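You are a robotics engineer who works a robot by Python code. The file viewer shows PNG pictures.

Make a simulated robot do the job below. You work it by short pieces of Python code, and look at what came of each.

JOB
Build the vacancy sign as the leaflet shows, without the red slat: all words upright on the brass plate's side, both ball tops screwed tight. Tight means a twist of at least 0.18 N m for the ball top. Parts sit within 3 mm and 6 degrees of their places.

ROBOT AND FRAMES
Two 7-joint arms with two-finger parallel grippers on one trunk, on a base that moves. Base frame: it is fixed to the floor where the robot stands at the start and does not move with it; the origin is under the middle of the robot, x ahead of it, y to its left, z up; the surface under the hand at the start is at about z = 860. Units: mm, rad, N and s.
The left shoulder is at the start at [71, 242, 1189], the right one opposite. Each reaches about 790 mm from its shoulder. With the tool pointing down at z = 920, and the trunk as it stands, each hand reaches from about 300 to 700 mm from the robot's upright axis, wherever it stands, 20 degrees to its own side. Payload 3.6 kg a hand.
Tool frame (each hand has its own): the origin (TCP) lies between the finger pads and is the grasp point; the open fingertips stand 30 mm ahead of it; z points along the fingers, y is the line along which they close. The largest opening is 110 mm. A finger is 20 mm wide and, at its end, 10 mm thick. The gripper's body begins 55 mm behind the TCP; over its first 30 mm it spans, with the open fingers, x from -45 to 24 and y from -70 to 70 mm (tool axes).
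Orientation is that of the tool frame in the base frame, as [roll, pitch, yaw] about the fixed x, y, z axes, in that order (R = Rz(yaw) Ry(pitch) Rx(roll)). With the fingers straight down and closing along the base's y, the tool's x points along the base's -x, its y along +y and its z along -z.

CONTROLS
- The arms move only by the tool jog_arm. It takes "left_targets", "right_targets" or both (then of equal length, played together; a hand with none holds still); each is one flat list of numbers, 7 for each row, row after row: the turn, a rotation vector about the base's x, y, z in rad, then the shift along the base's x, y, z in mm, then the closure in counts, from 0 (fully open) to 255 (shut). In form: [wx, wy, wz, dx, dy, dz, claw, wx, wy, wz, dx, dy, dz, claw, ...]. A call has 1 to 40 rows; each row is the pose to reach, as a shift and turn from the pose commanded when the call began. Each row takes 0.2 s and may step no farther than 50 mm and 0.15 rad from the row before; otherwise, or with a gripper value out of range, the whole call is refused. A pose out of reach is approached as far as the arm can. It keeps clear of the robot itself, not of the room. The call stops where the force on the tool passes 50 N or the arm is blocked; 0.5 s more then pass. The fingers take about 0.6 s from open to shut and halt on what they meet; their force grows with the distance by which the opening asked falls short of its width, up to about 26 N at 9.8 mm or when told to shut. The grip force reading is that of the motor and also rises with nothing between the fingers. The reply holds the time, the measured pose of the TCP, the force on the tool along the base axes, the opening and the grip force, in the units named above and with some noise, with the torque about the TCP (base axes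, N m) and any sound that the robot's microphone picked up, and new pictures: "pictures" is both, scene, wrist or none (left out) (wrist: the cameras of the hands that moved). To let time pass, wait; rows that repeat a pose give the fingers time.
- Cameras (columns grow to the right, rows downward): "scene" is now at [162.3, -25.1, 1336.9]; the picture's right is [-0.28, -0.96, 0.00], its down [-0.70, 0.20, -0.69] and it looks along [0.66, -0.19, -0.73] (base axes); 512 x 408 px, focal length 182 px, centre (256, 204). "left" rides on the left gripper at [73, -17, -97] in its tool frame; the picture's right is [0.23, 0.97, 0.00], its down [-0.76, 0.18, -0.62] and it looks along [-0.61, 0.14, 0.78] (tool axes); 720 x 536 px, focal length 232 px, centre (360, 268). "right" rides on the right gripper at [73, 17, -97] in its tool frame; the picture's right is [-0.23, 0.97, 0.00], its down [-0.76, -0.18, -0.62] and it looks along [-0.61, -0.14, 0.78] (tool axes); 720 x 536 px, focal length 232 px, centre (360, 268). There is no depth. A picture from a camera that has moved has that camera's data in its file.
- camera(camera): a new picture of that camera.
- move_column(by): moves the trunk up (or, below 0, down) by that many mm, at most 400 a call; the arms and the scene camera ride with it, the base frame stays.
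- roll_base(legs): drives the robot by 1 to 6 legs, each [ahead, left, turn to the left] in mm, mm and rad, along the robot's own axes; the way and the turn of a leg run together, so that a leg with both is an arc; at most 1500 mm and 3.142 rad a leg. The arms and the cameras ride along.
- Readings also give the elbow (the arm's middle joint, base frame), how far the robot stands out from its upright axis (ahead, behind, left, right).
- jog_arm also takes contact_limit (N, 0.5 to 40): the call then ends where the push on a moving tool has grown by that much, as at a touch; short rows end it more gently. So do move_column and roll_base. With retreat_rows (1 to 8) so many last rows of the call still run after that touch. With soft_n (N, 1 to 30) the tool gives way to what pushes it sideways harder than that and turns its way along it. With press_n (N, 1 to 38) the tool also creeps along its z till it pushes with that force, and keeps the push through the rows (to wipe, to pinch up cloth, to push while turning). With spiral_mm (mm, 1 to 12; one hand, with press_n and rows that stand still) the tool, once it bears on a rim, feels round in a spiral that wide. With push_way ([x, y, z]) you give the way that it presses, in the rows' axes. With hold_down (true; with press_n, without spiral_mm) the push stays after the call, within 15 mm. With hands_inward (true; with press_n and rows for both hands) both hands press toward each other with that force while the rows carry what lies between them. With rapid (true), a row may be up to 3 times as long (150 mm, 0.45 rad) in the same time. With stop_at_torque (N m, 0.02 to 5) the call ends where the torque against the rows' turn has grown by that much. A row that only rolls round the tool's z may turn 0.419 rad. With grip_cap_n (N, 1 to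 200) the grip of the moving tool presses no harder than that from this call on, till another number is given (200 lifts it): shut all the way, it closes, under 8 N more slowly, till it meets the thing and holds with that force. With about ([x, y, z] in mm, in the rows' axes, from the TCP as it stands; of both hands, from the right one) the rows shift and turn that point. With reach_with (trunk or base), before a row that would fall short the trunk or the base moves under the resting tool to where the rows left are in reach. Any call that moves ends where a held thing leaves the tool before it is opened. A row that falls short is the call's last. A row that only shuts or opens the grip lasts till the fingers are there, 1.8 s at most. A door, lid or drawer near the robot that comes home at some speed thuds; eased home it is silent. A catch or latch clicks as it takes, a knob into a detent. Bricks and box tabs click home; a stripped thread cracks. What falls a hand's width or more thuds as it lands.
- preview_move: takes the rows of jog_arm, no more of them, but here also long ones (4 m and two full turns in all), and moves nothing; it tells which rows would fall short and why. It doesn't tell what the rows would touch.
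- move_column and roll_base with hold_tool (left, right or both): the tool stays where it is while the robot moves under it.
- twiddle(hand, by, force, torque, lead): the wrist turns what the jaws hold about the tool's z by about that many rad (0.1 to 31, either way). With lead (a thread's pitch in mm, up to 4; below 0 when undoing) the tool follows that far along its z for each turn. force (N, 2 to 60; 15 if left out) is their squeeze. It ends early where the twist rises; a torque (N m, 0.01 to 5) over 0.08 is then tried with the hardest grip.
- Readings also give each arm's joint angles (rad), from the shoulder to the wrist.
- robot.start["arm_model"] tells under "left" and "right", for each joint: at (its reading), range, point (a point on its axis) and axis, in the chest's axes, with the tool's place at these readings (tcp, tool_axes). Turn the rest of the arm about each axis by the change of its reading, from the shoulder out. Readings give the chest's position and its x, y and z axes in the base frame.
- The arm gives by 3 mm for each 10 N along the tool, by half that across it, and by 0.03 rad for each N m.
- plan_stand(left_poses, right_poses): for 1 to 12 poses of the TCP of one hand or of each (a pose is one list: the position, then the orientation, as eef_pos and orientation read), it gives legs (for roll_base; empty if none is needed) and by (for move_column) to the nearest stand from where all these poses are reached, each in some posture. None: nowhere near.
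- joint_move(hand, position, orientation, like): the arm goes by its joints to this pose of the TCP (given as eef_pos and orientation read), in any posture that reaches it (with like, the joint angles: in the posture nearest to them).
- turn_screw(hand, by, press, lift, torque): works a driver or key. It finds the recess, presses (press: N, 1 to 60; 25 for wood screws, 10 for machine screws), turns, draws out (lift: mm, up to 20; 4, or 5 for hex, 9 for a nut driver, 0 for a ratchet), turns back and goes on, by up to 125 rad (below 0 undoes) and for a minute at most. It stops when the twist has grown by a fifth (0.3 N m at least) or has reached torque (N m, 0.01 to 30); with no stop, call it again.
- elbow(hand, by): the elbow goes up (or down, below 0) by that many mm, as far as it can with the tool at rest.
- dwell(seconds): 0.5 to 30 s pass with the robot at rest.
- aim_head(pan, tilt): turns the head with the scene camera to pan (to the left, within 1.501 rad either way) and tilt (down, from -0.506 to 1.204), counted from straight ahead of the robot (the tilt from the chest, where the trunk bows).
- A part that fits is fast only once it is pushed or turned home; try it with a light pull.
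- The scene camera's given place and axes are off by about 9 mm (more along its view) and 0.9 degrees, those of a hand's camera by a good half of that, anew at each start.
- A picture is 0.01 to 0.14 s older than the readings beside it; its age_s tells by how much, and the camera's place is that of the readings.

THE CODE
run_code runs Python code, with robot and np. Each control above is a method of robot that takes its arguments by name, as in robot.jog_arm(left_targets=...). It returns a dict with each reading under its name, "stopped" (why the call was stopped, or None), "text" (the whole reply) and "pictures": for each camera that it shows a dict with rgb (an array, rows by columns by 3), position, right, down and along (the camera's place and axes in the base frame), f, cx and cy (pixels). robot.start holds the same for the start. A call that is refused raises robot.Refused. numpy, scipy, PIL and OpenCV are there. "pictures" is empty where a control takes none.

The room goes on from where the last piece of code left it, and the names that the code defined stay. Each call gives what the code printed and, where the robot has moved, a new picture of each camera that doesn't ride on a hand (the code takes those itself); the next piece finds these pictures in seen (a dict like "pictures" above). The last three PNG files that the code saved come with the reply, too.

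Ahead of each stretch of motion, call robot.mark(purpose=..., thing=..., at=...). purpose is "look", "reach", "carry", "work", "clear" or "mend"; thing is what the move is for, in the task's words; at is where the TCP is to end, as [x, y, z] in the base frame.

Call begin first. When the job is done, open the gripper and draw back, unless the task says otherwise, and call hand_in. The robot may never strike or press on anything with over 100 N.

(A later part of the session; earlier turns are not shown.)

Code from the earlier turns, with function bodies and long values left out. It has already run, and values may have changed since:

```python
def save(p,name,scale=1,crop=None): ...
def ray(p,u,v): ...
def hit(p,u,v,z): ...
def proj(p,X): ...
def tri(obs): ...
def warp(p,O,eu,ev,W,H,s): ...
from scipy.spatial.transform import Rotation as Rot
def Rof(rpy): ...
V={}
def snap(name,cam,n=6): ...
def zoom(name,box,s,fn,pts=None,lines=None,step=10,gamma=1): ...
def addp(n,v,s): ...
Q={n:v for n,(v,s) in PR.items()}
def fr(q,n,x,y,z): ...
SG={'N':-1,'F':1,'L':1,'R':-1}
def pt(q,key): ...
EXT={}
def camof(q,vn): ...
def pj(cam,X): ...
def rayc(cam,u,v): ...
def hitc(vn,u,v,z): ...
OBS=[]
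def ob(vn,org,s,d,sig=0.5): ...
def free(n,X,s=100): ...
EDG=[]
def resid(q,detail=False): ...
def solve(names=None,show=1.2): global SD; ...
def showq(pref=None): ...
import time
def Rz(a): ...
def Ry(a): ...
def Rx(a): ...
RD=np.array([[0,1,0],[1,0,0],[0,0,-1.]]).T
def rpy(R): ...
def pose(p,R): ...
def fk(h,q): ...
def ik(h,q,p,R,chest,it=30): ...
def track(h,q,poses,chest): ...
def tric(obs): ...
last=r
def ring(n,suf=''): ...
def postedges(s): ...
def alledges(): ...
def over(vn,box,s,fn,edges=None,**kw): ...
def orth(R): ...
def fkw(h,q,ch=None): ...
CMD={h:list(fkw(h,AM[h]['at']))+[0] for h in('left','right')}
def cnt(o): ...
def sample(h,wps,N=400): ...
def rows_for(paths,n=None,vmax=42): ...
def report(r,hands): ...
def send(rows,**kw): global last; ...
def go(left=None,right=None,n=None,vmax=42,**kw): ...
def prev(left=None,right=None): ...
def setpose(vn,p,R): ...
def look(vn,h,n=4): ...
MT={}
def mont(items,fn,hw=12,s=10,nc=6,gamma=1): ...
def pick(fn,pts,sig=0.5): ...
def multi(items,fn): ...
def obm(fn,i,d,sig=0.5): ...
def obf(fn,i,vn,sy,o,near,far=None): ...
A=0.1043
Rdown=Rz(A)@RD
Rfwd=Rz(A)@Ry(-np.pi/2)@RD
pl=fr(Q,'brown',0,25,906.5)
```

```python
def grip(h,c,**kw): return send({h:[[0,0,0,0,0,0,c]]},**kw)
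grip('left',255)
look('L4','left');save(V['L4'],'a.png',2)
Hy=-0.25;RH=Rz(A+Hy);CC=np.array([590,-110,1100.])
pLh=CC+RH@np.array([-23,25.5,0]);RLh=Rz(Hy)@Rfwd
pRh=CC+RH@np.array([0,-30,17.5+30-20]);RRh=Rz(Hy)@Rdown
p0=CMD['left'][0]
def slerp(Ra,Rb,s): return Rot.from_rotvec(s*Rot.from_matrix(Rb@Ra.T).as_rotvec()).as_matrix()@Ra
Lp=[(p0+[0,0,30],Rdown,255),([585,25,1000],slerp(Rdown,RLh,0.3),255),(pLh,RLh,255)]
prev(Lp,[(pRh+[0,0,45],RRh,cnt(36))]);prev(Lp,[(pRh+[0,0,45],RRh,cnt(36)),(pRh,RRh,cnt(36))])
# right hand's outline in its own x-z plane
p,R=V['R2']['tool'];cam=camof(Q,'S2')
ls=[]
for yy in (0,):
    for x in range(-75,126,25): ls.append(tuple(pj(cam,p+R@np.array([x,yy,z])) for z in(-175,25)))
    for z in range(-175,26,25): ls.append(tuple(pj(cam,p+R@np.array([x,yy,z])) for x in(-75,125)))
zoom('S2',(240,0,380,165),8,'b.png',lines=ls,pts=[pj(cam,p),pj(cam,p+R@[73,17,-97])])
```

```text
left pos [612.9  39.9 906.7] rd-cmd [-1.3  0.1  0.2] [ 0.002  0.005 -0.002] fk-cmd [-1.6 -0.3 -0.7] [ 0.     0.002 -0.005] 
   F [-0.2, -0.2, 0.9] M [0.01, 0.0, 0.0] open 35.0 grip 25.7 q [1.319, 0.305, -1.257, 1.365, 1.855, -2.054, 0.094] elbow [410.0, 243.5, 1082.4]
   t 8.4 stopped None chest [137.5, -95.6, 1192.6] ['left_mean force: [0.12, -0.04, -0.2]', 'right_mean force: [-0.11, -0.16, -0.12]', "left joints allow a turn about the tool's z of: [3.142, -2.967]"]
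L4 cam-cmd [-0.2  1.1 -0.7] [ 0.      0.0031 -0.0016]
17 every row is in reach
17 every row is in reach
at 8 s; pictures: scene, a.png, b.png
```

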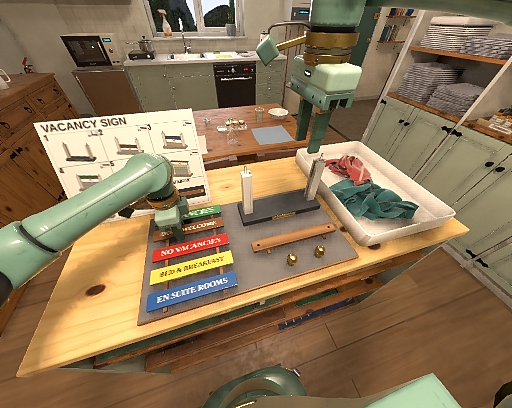

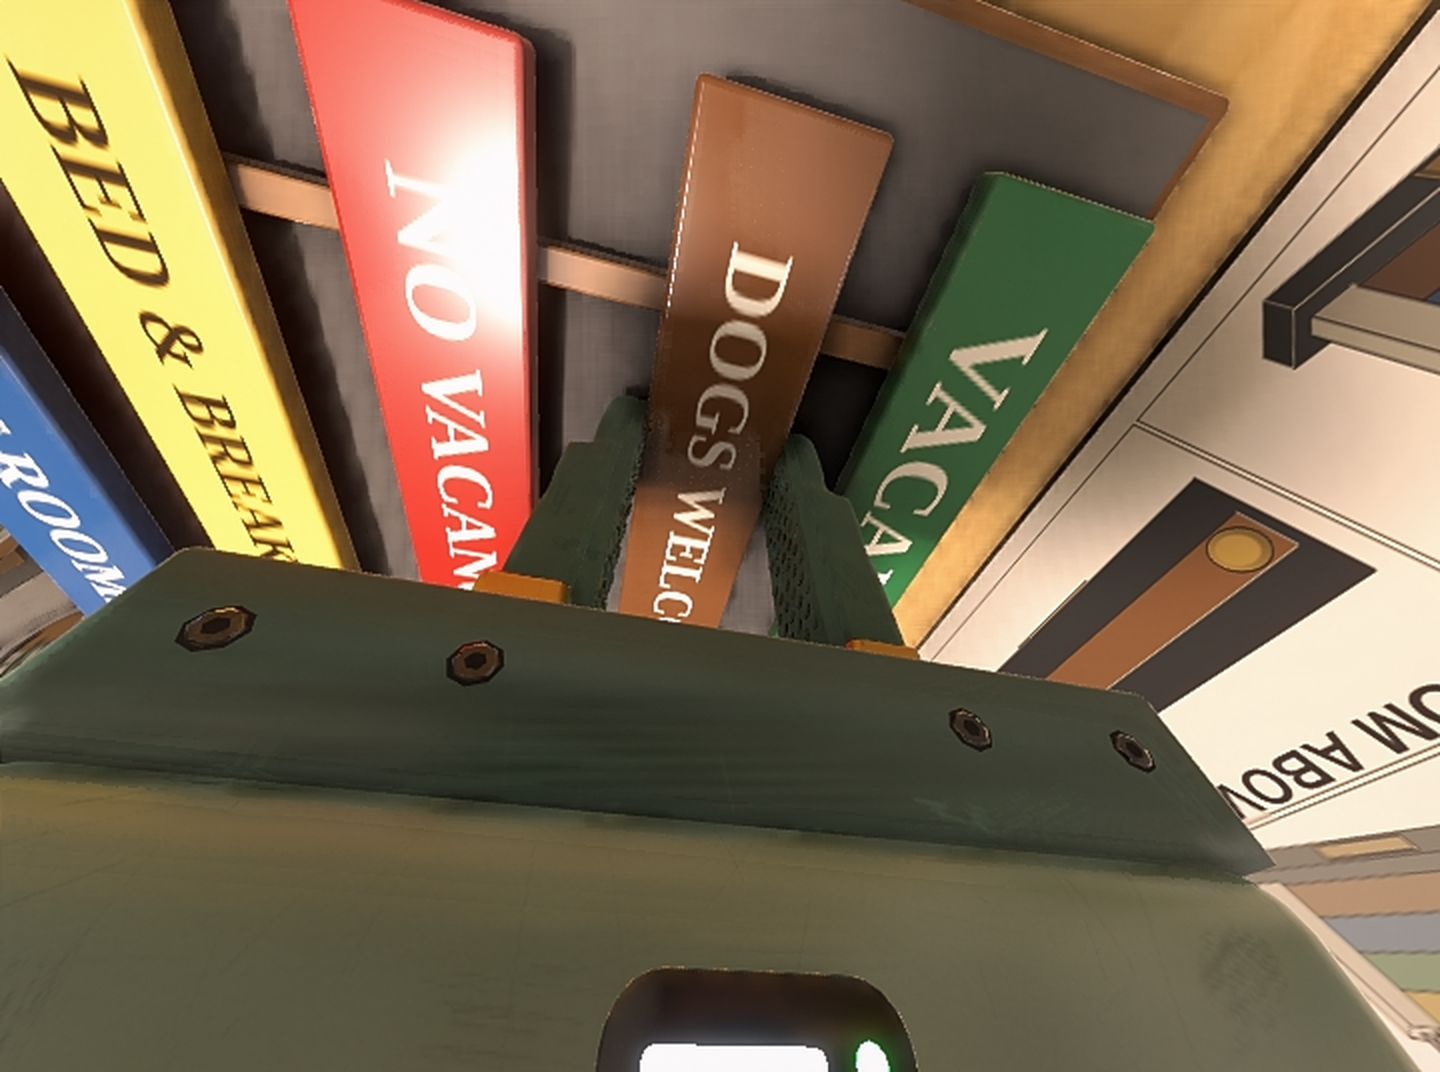

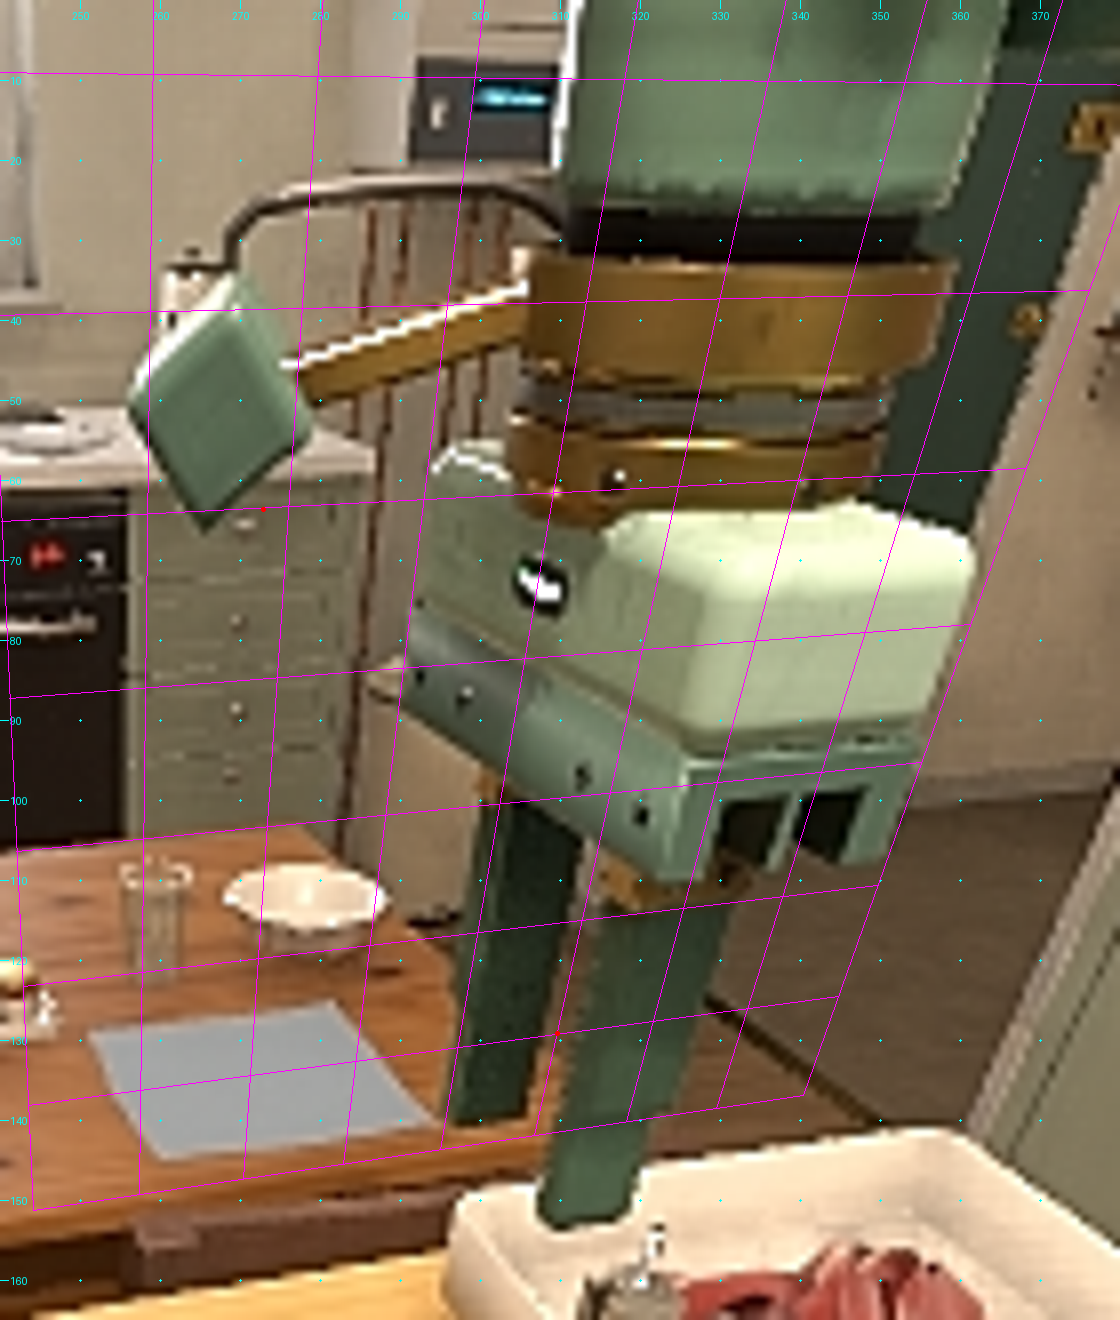

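```python
robot.mark(purpose='carry',thing='brown slat',at=pLh.tolist())
go(Lp,[(pRh+[0,0,45],RRh,cnt(36))])
look('L5','left');look('R5','right');save(V['L5'],'a.png',2);save(V['R5'],'b.png',2)
```

```text
left pos [ 571.4  -81.4 1099.4] rd-cmd [ 0.5  0.  -0.6] [-0.001  0.004 -0.   ] fk-cmd [-1.1  0.1  1.1] [-0.001  0.002 -0.   ] 
   F [-1.6, -0.1, 0.1] M [0.01, 0.04, -0.01] open 35.0 grip 26.3 q [1.365, 0.276, -1.585, 2.168, 0.314, -1.993, 0.562] elbow [411.3, 231.1, 1079.8]
right pos [ 586.1 -139.9 1173.5] rd-cmd [ 0.5 -0.2  1. ] [0.001 0.    0.003] fk-cmd [-0.3 -0.5  1.9] [0.003 0.    0.003] 
   F [-0.1, 0.1, -0.4] M [-0.01, -0.01, 0.02] open 36.9 grip 0.0 q [2.262, 0.377, -1.796, 1.489, -1.705, 1.958, -0.901] elbow [449.1, -395.3, 1337.1]
   t 13.0 stopped None chest [137.6, -95.6, 1192.0] ["left joints allow a turn about the tool's z of: [4.887, -3.491]", "right joints allow a turn about the tool's z of: [4.363, -2.094]"]
L5 cam-cmd [-0.3  0.3  0.4] [-0.0013  0.0033  0.0008]
R5 cam-cmd [ 0.6 -1.2 -0. ] [0.003  0.0036 0.0033]
at 13 s; pictures: scene, a.png, b.png
```

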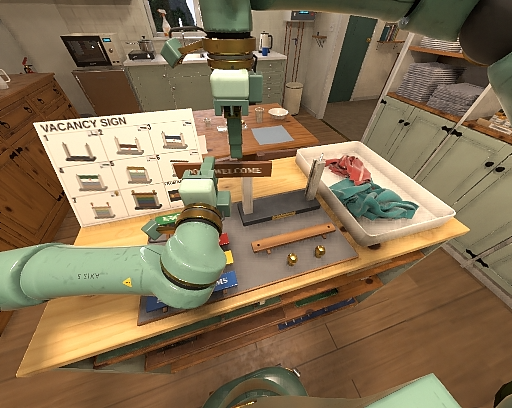

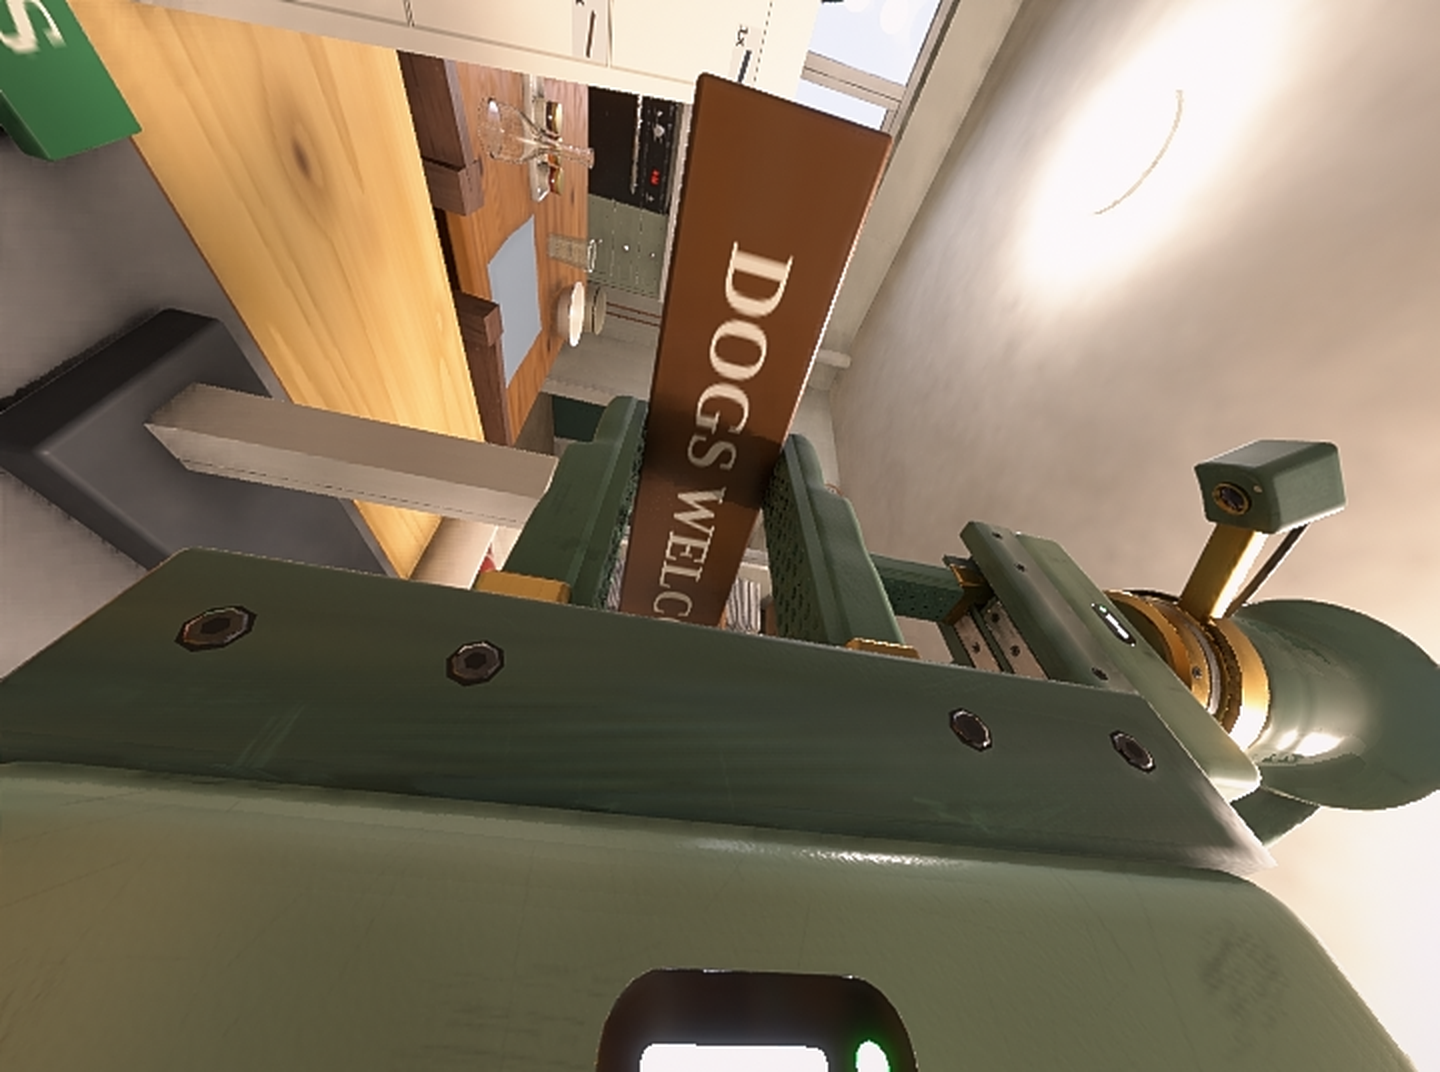

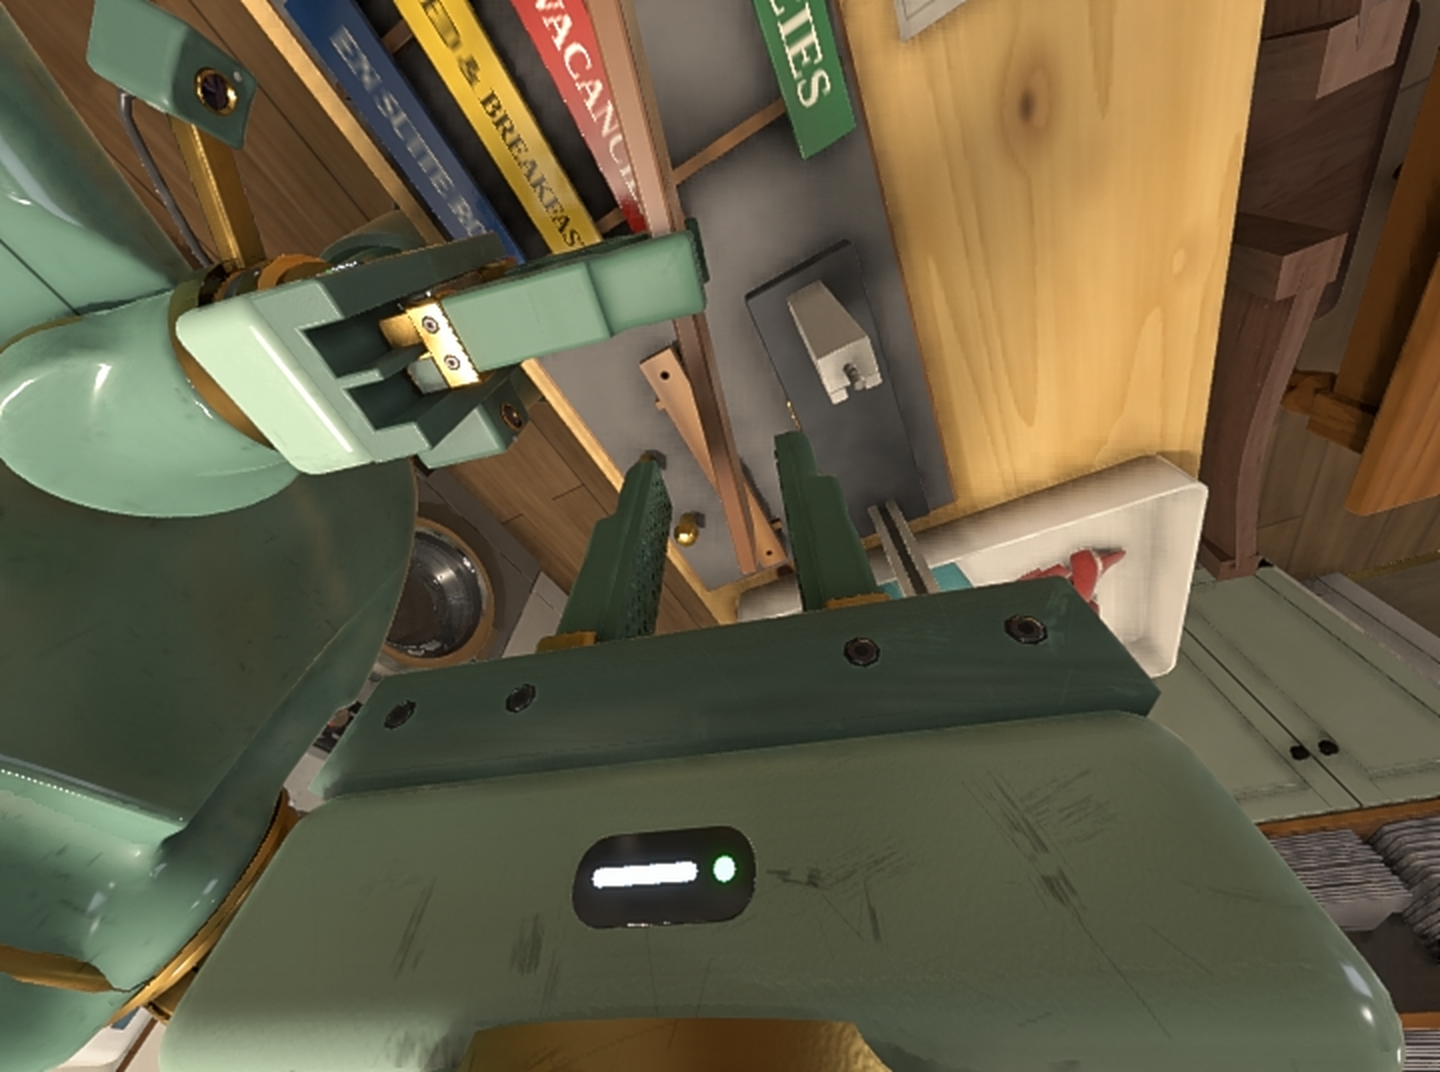

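```python
pick_saved=dict(MT)
ob('L3',(0,0),1,{k:o+np.array(xy)/10 for (vn,k,o),xy in zip(MT['b.png'][3],[(146,137),(156,138),None,None,(146,150),None,(148,150),None,(153,153),None]) if xy},0.8)
HS={}
def addslat(n,c,R,sp=5,sr=0.05):
    HS[n]=R
    for i in range(3): addp(f'{n}_p{i}',c[i],sp);addp(f'{n}_w{i}',0,sr);Q[f'{n}_p{i}']=c[i];Q[f'{n}_w{i}']=0
def spose(q,n): return np.array([q[f'{n}_p{i}'] for i in range(3)]),HS[n]@Rot.from_rotvec([q[f'{n}_w{i}'] for i in range(3)]).as_matrix()
def _h(q,k):
    c,R=spose(q,k[1]);return c+R@np.array([SG[k[2][0]]*q['sT']/2,SG[k[2][1]]*q['sL']/2,(1 if k[2][2]=='U' else -1)*q['sW']/2])
EXT['h']=_h
def sedges(n):
    ks=[a+b+c for a in'NF' for b in'LR' for c in'UD']
    return [(f'h.{n}.{a}',f'h.{n}.{b}') for a in ks for b in ks if a<b and sum(x!=y for x,y in zip(a,b))==1]
addslat('h1',CC,RH);Q['sT']=7;addp('sW',35,0.1)
multi([('R5',(380,130,450,210),10),('R5',(350,235,410,300),12,sedges('h1')),('R5',(280,0,350,70),10,sedges('h1')),('R5',(420,240,490,310),10)],'a.png')
mont([('R5',k) for k in ['green.NR','green.FR','hole.L','hole.R','rl.NL','sg.NL','sg.FL','bd.FR']]+[('L5',k) for k in ['green.FR','green.NR','sg.FL','sg.NL','post.L.N.out.bot','post.L.F.out.bot','post.L.N.in.bot','post.L.F.out.top','h.h1.NLU','h.h1.NLD']],'b.png',hw=13)
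```

```text
at 13 s; pictures: a.png, b.png
```

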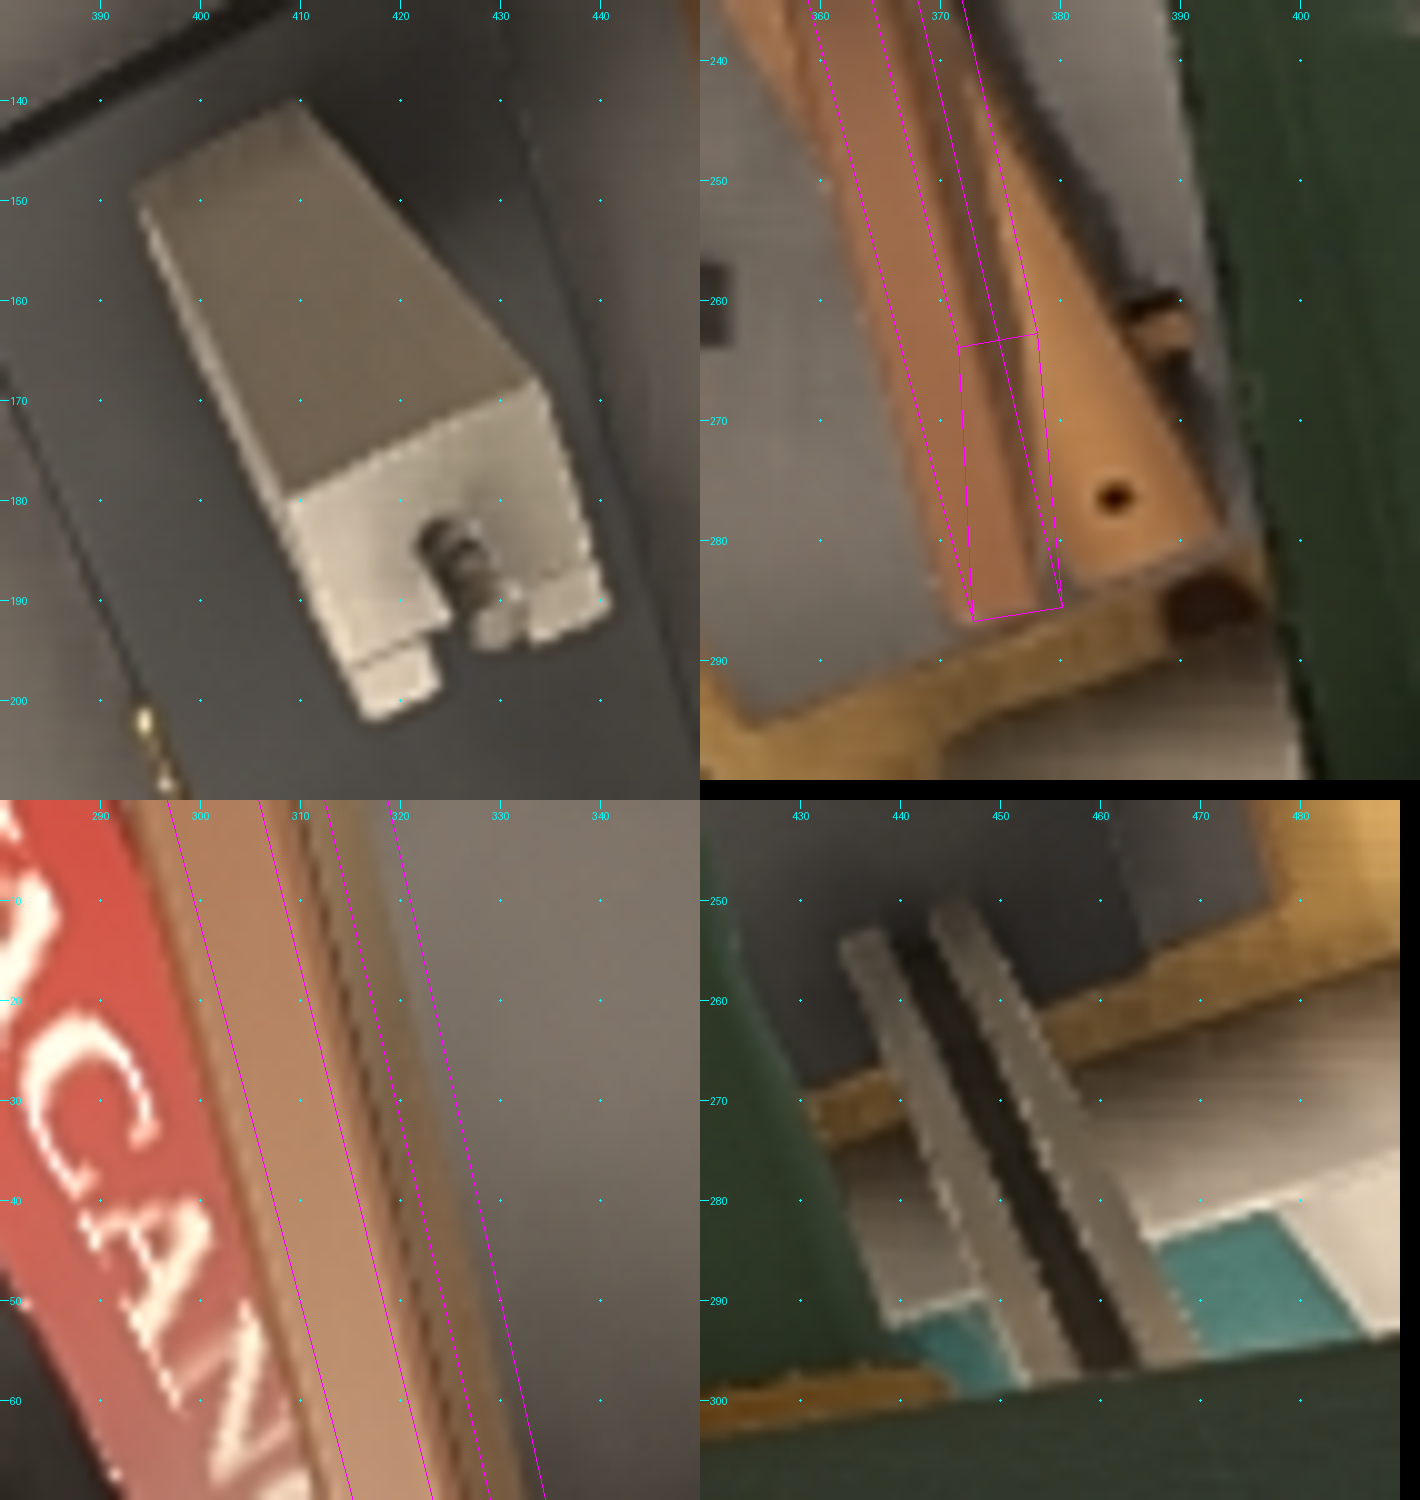

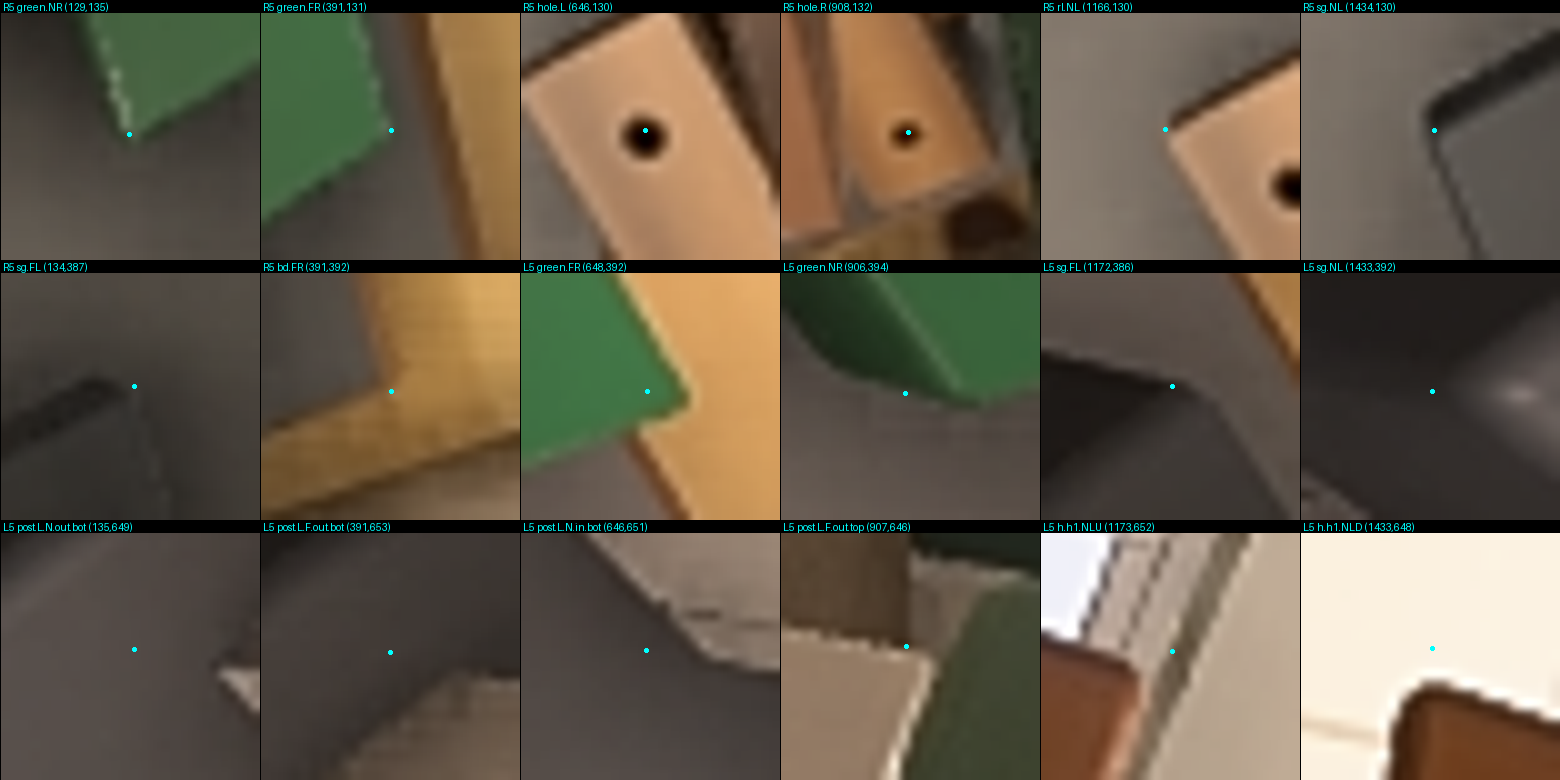

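```python
pick('b.png',[(130,141),(391,133),(645,137),(905,134),(1165,138),(1433,134),(130,393),(693,403),(968,409),(1213,397),(213,668),(459,669),(706,660),(935,654),(1146,664),(1405,675)],0.6)
obm('a.png',0,{'post.L.N.out.bot':(133,190),'post.L.F.out.bot':(298,93),'post.L.N.out.top':(287,500),'post.L.F.out.top':(541,378),'post.L.F.in.top':(614,610),'grv.L.F.in.top':(534,648),'grv.L.N.in.top':(444,689),'post.L.N.in.top':(367,725),'stud.L.top':(497,625)},0.4)
obm('a.png',3,{'post.R.N.in.bot':(838,941)},0.5)
def edm(fn,i,a,b,pts,sig=0.4):
    vn,o,s=MT[fn][i];EDG.append((vn,a,b,np.array(o)+np.array(pts)/s,sig))
edm('a.png',3,'post.R.N.in.bot','post.R.N.in.top',[(1030,1383),(930,1150)])
edm('a.png',3,'grv.R.N.in.bot','grv.R.N.in.top',[(1081,1375),(975,1130)])
edm('a.png',3,'grv.R.F.in.bot','grv.R.F.in.top',[(1143,1367),(1030,1120)])
edm('a.png',3,'post.R.F.in.bot','post.R.F.in.top',[(1203,1358)])
obm('a.png',1,{'h.h1.NRU':(948,628),'h.h1.FRU':(1044,610)},0.6)
edm('a.png',2,'h.h1.NRU','h.h1.NLU',[(130,820),(316,1495)]);edm('a.png',2,'h.h1.FRD','h.h1.FLD',[(368,820),(522,1495)]);edm('a.png',2,'h.h1.FRU','h.h1.FLU',[(294,820),(455,1495)])
addp('f_z',30,1);addp('sT',8,2)
t=time.time();solve(show=0.9);showq(['left','right','f_','s','b','p_','g','r','hs','ye','h1','L5','R5']);print(time.time()-t)
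c,R=spose(Q,'h1');print(RH.T@(c-CC))
```

```text
cost 166.5 n 513
  big L0 sg.NR [-1.1  1. ]
scene_t0=2.6±2.3; scene_r0=0.0089±0.0051; scene_t1=-3.4±3; scene_r1=0.0112±0.0038; scene_t2=17.5±2; scene_r2=-0.0001±0.002; scene_f=0.0005±0.0029; scene_k=0.0002±0.002; scene_cx=-0.0150±0.29; scene_cy=0.0137±0.29; left_t0=2.4±0.26; left_r0=-0.0095±0.002; left_t1=4.0±0.46; left_r1=0.0071±0.0016; left_t2=12.3±0.63; left_r2=-0.0054±0.0012; left_f=0.0002±0.0021; left_k=0.0001±0.0011; left_cx=-0.0352±0.26; left_cy=0.0354±0.28; right_t0=0.5±0.26; right_r0=0.0002±0.0016; right_t1=0.7±0.47; right_r1=-0.0029±0.0016; right_t2=-7.6±0.75; right_r2=-0.0034±0.0012; right_f=-0.0010±0.002; right_k=-0.0007±0.00089; right_cx=0.1579±0.27; right_cy=0.0639±0.27; blue_x=437.0±0.43; blue_y=-5.3±0.42; blue_a=0.1041±0.0019; yellow_x=494.4±0.42; yellow_y=-1.2±0.41; yellow_a=0.1051±0.0021; red_x=553.6±0.48; red_y=4.9±0.41; red_a=0.1015±0.0031; brown_x=616.8±0.44; brown_y=14.8±0.4; brown_a=0.1042±0.002; green_x=672.9±0.48; green_y=20.1±0.42; green_a=0.1047±0.002; sz=886.8±0.7; sL=199.6±0.36; sW=35.0±0.082; sT=7.3±0.19; bd_x=567.7±0.67; bd_y=-149.7±0.55; bd_a=0.1046±0.0016; bd_L=555.1±1.2; bd_W=296.1±1.1; bd_z=873.5±0.96; rl_x=533.0±0.42; rl_y=-283.2±0.45; rl_a=0.1038±0.0018; rl_L=252.0±0.62; rl_W=29.5±0.37; rl_T=8.0±5; rl_z=891.0±0.79; hs=109.2±0.3; sg_x=657.7±0.43; sg_y=-271.2±0.43; sg_a=0.1044±0.0016; sg_L=261.6±0.61; sg_W=81.4±0.52; sg_z=895.1±0.71; p_in=94.5±0.22; p_out=120.1±0.27; p_d=12.9±0.097; p_top=1041.3±0.66; g_w=4.8±0.1; g_b=100.9±0.28; st_h=23.2±0.92; ballL_x=464.6±0.74; ballL_y=-251.2±0.81; ballL_z=896.6±1.6; ballR_x=472.7±0.79; ballR_y=-331.1±1.1; ballR_z=896.9±1.6; f_w=9.7±0.099; f_z=29.3±0.62; f_o=0.6129±0.16; L5_t0=-0.2192±0.65; L5_r0=-0.0003±0.00096; L5_t1=-0.0658±0.51; L5_r1=-0.0002±0.00097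; L5_t2=-0.4173±0.64; L5_r2=0.0003±0.00095; R5_t0=0.3273±0.47; R5_r0=0.0001±0.00088; R5_t1=-0.4626±0.46; R5_r1=-0.0000±0.00087; R5_t2=-0.0519±0.59; R5_r2=-0.0002±0.00086; h1_p0=588.6±0.48; h1_w0=-0.0066±0.0045; h1_p1=-110.2±0.56; h1_w1=-0.0083±0.0063; h1_p2=1099.6±0.75; h1_w2=0.0007±0.0029
7.7004616260528564
[-1.32772596 -0.38742542 -0.41702313]
at 13 s; pictures: none, as the robot has not moved
```

```python
pR=c+RH@np.array([0,-30,27.5])-[0.4,-0.4,0.7]
robot.mark(purpose='reach',thing='brown slat',at=pR.tolist())
go(right=[(pR,RRh,cnt(24))],n=3)
grip('right',255)
report(last,['left'])
look('L6','left');look('R6','right');save(V['L6'],'a.png',2);save(V['R6'],'b.png',2)
```

```text
right pos [ 583.6 -141.7 1126.6] rd-cmd [-0.3 -2.2  0.2] [0.001 0.002 0.003] fk-cmd [-1.4 -0.3  0.3] [0.002 0.003 0.003] 
   F [-0.1, 0.3, 0.6] M [0.03, -0.01, 0.02] open 23.9 grip 0.1 q [2.173, 0.405, -1.798, 1.58, -1.738, 1.859, -0.796] elbow [461.8, -401.7, 1313.5]
   t 14.1 stopped None chest [137.5, -95.6, 1192.0] ["right joints allow a turn about the tool's z of: [3.84, -2.094]"]
right pos [ 583.1 -140.3 1125.6] rd-cmd [-0.8 -0.8 -0.8] [0.001 0.002 0.003] fk-cmd [-0.8 -0.   1.5] [0.002 0.002 0.003] 
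   F [0.9, -0.3, -0.1] M [-0.03, 0.03, 0.01] open 7.0 grip 26.1 q [2.175, 0.403, -1.798, 1.576, -1.738, 1.861, -0.799] elbow [461.8, -401.7, 1313.5]
   t 15.2 stopped None chest [137.6, -95.6, 1192.0] ['left_mean force: [0.42, 0.27, -0.06]', 'right_mean force: [-0.18, -0.13, -0.14]', "right joints allow a turn about the tool's z of: [3.84, -2.094]"]
left pos [ 571.5  -81.3 1099.4] rd-cmd [ 0.6  0.1 -0.6] [-0.001  0.004 -0.   ] fk-cmd [-1.1  0.1  1.1] [-0.001  0.002 -0.   ] 
   F [0.3, 1.0, 0.3] M [0.02, 0.02, 0.01] open 35.0 grip 26.3 q [1.365, 0.276, -1.585, 2.168, 0.314, -1.993, 0.562] elbow [411.3, 231.1, 1079.8]
   t 15.2 stopped None chest [137.6, -95.6, 1192.0] ['left_mean force: [0.42, 0.27, -0.06]', 'right_mean force: [-0.18, -0.13, -0.14]', "right joints allow a turn about the tool's z of: [3.84, -2.094]"]
L6 cam-cmd [-0.2  0.3  0.5] [-0.0018  0.0036  0.0011]
R6 cam-cmd [ 0.9 -1.4  0.4] [0.0016 0.0033 0.0016]
at 15 s; pictures: scene, a.png, b.png
```

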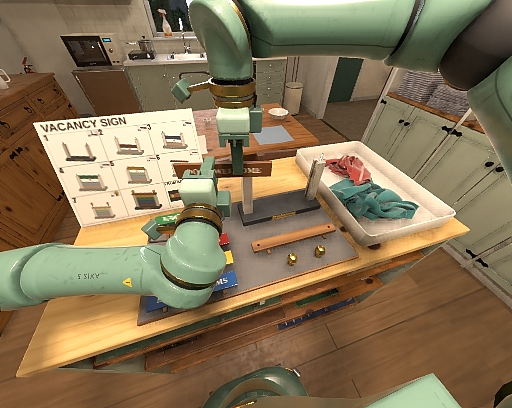

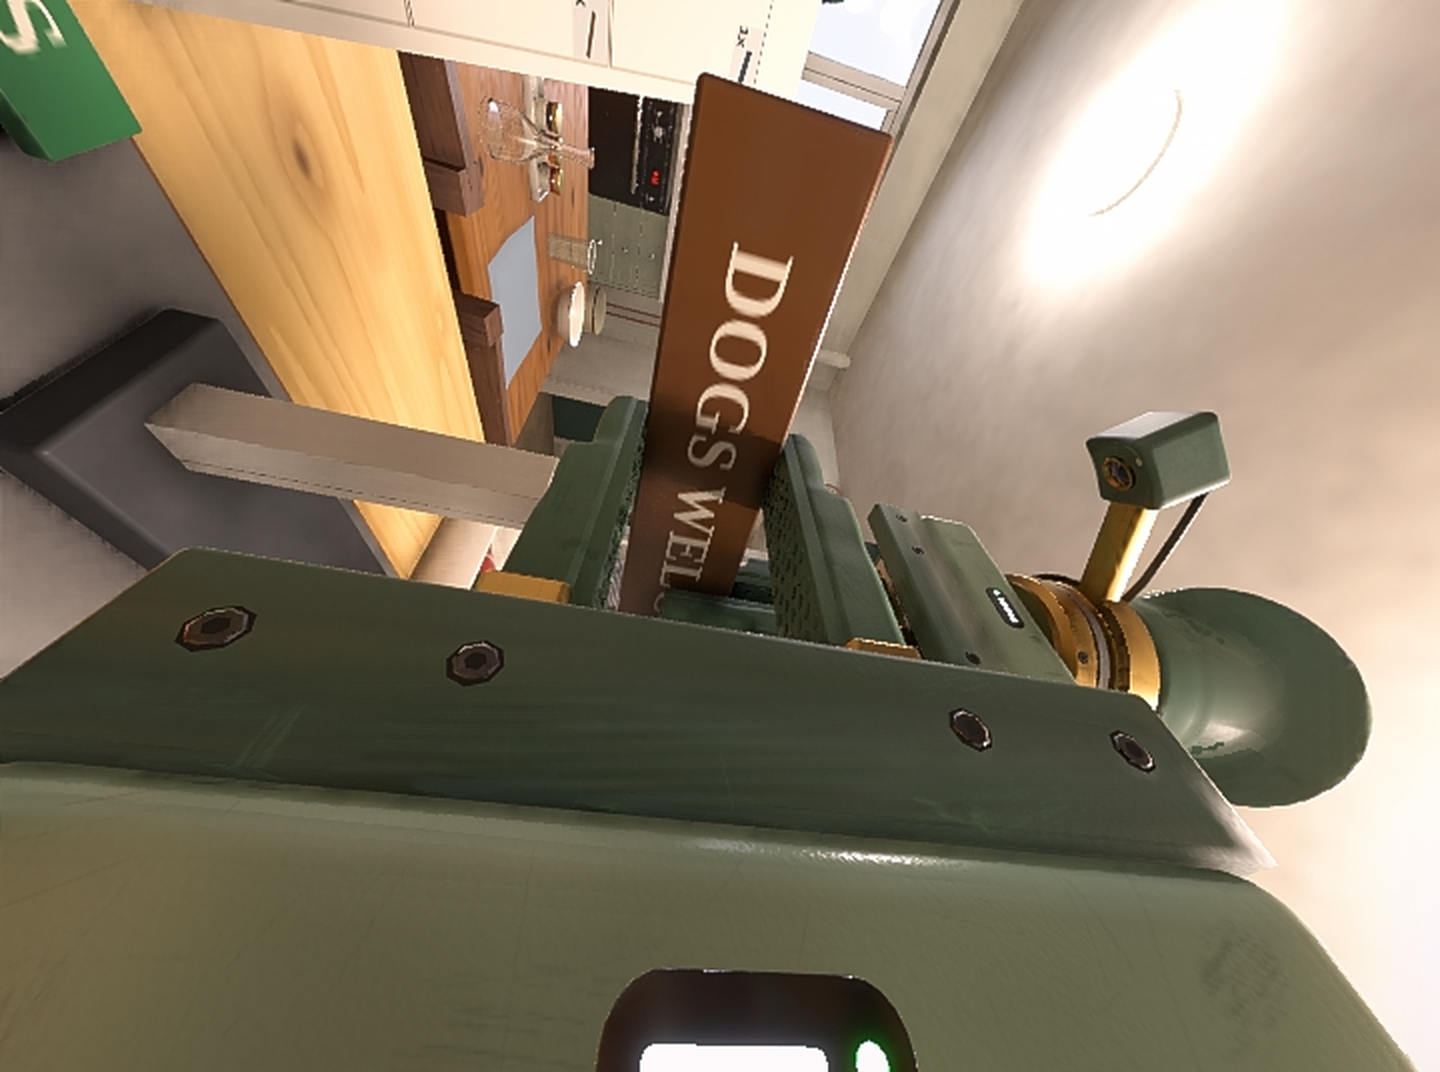

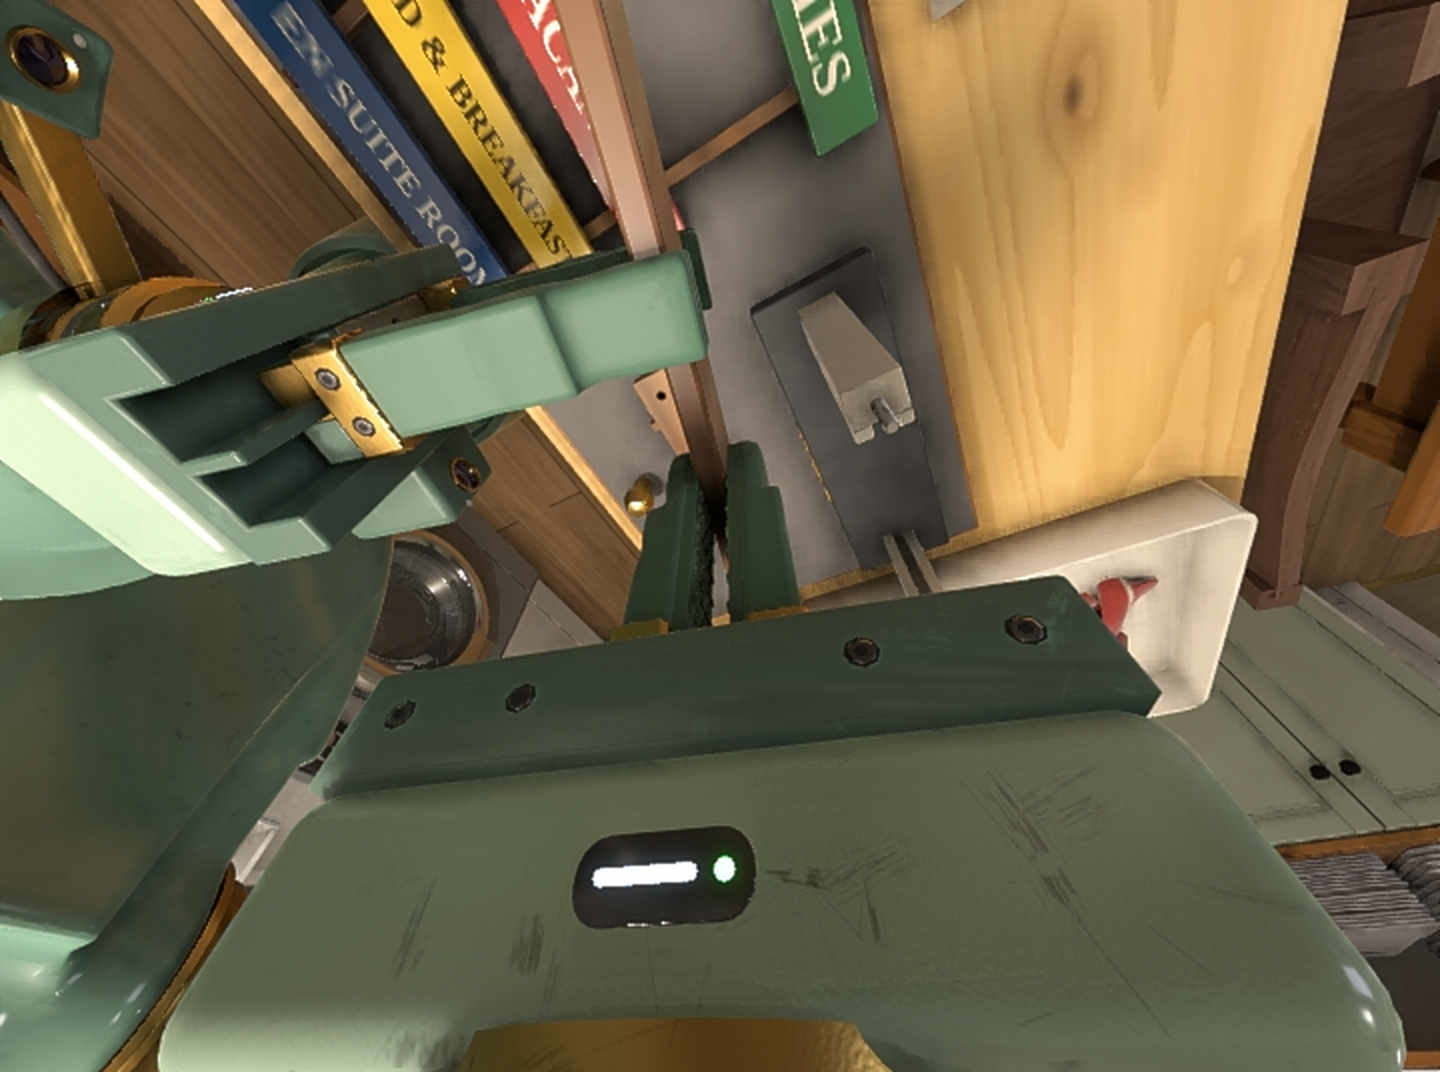

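```python
PT=lambda s:[f'post.{s}.N.out.top',f'post.{s}.F.out.top',f'post.{s}.N.in.top',f'post.{s}.F.in.top',f'grv.{s}.N.in.top',f'grv.{s}.F.in.top',f'stud.{s}.top']
mont([('R6',k) for k in ['green.NR','green.FR','hole.L','sg.NL','sg.FL','post.L.N.out.bot','post.L.F.out.bot','post.R.N.in.bot','post.R.F.in.bot']+PT('L')],'b.png',hw=10,s=13)
```

```text
at 15 s; pictures: b.png
```

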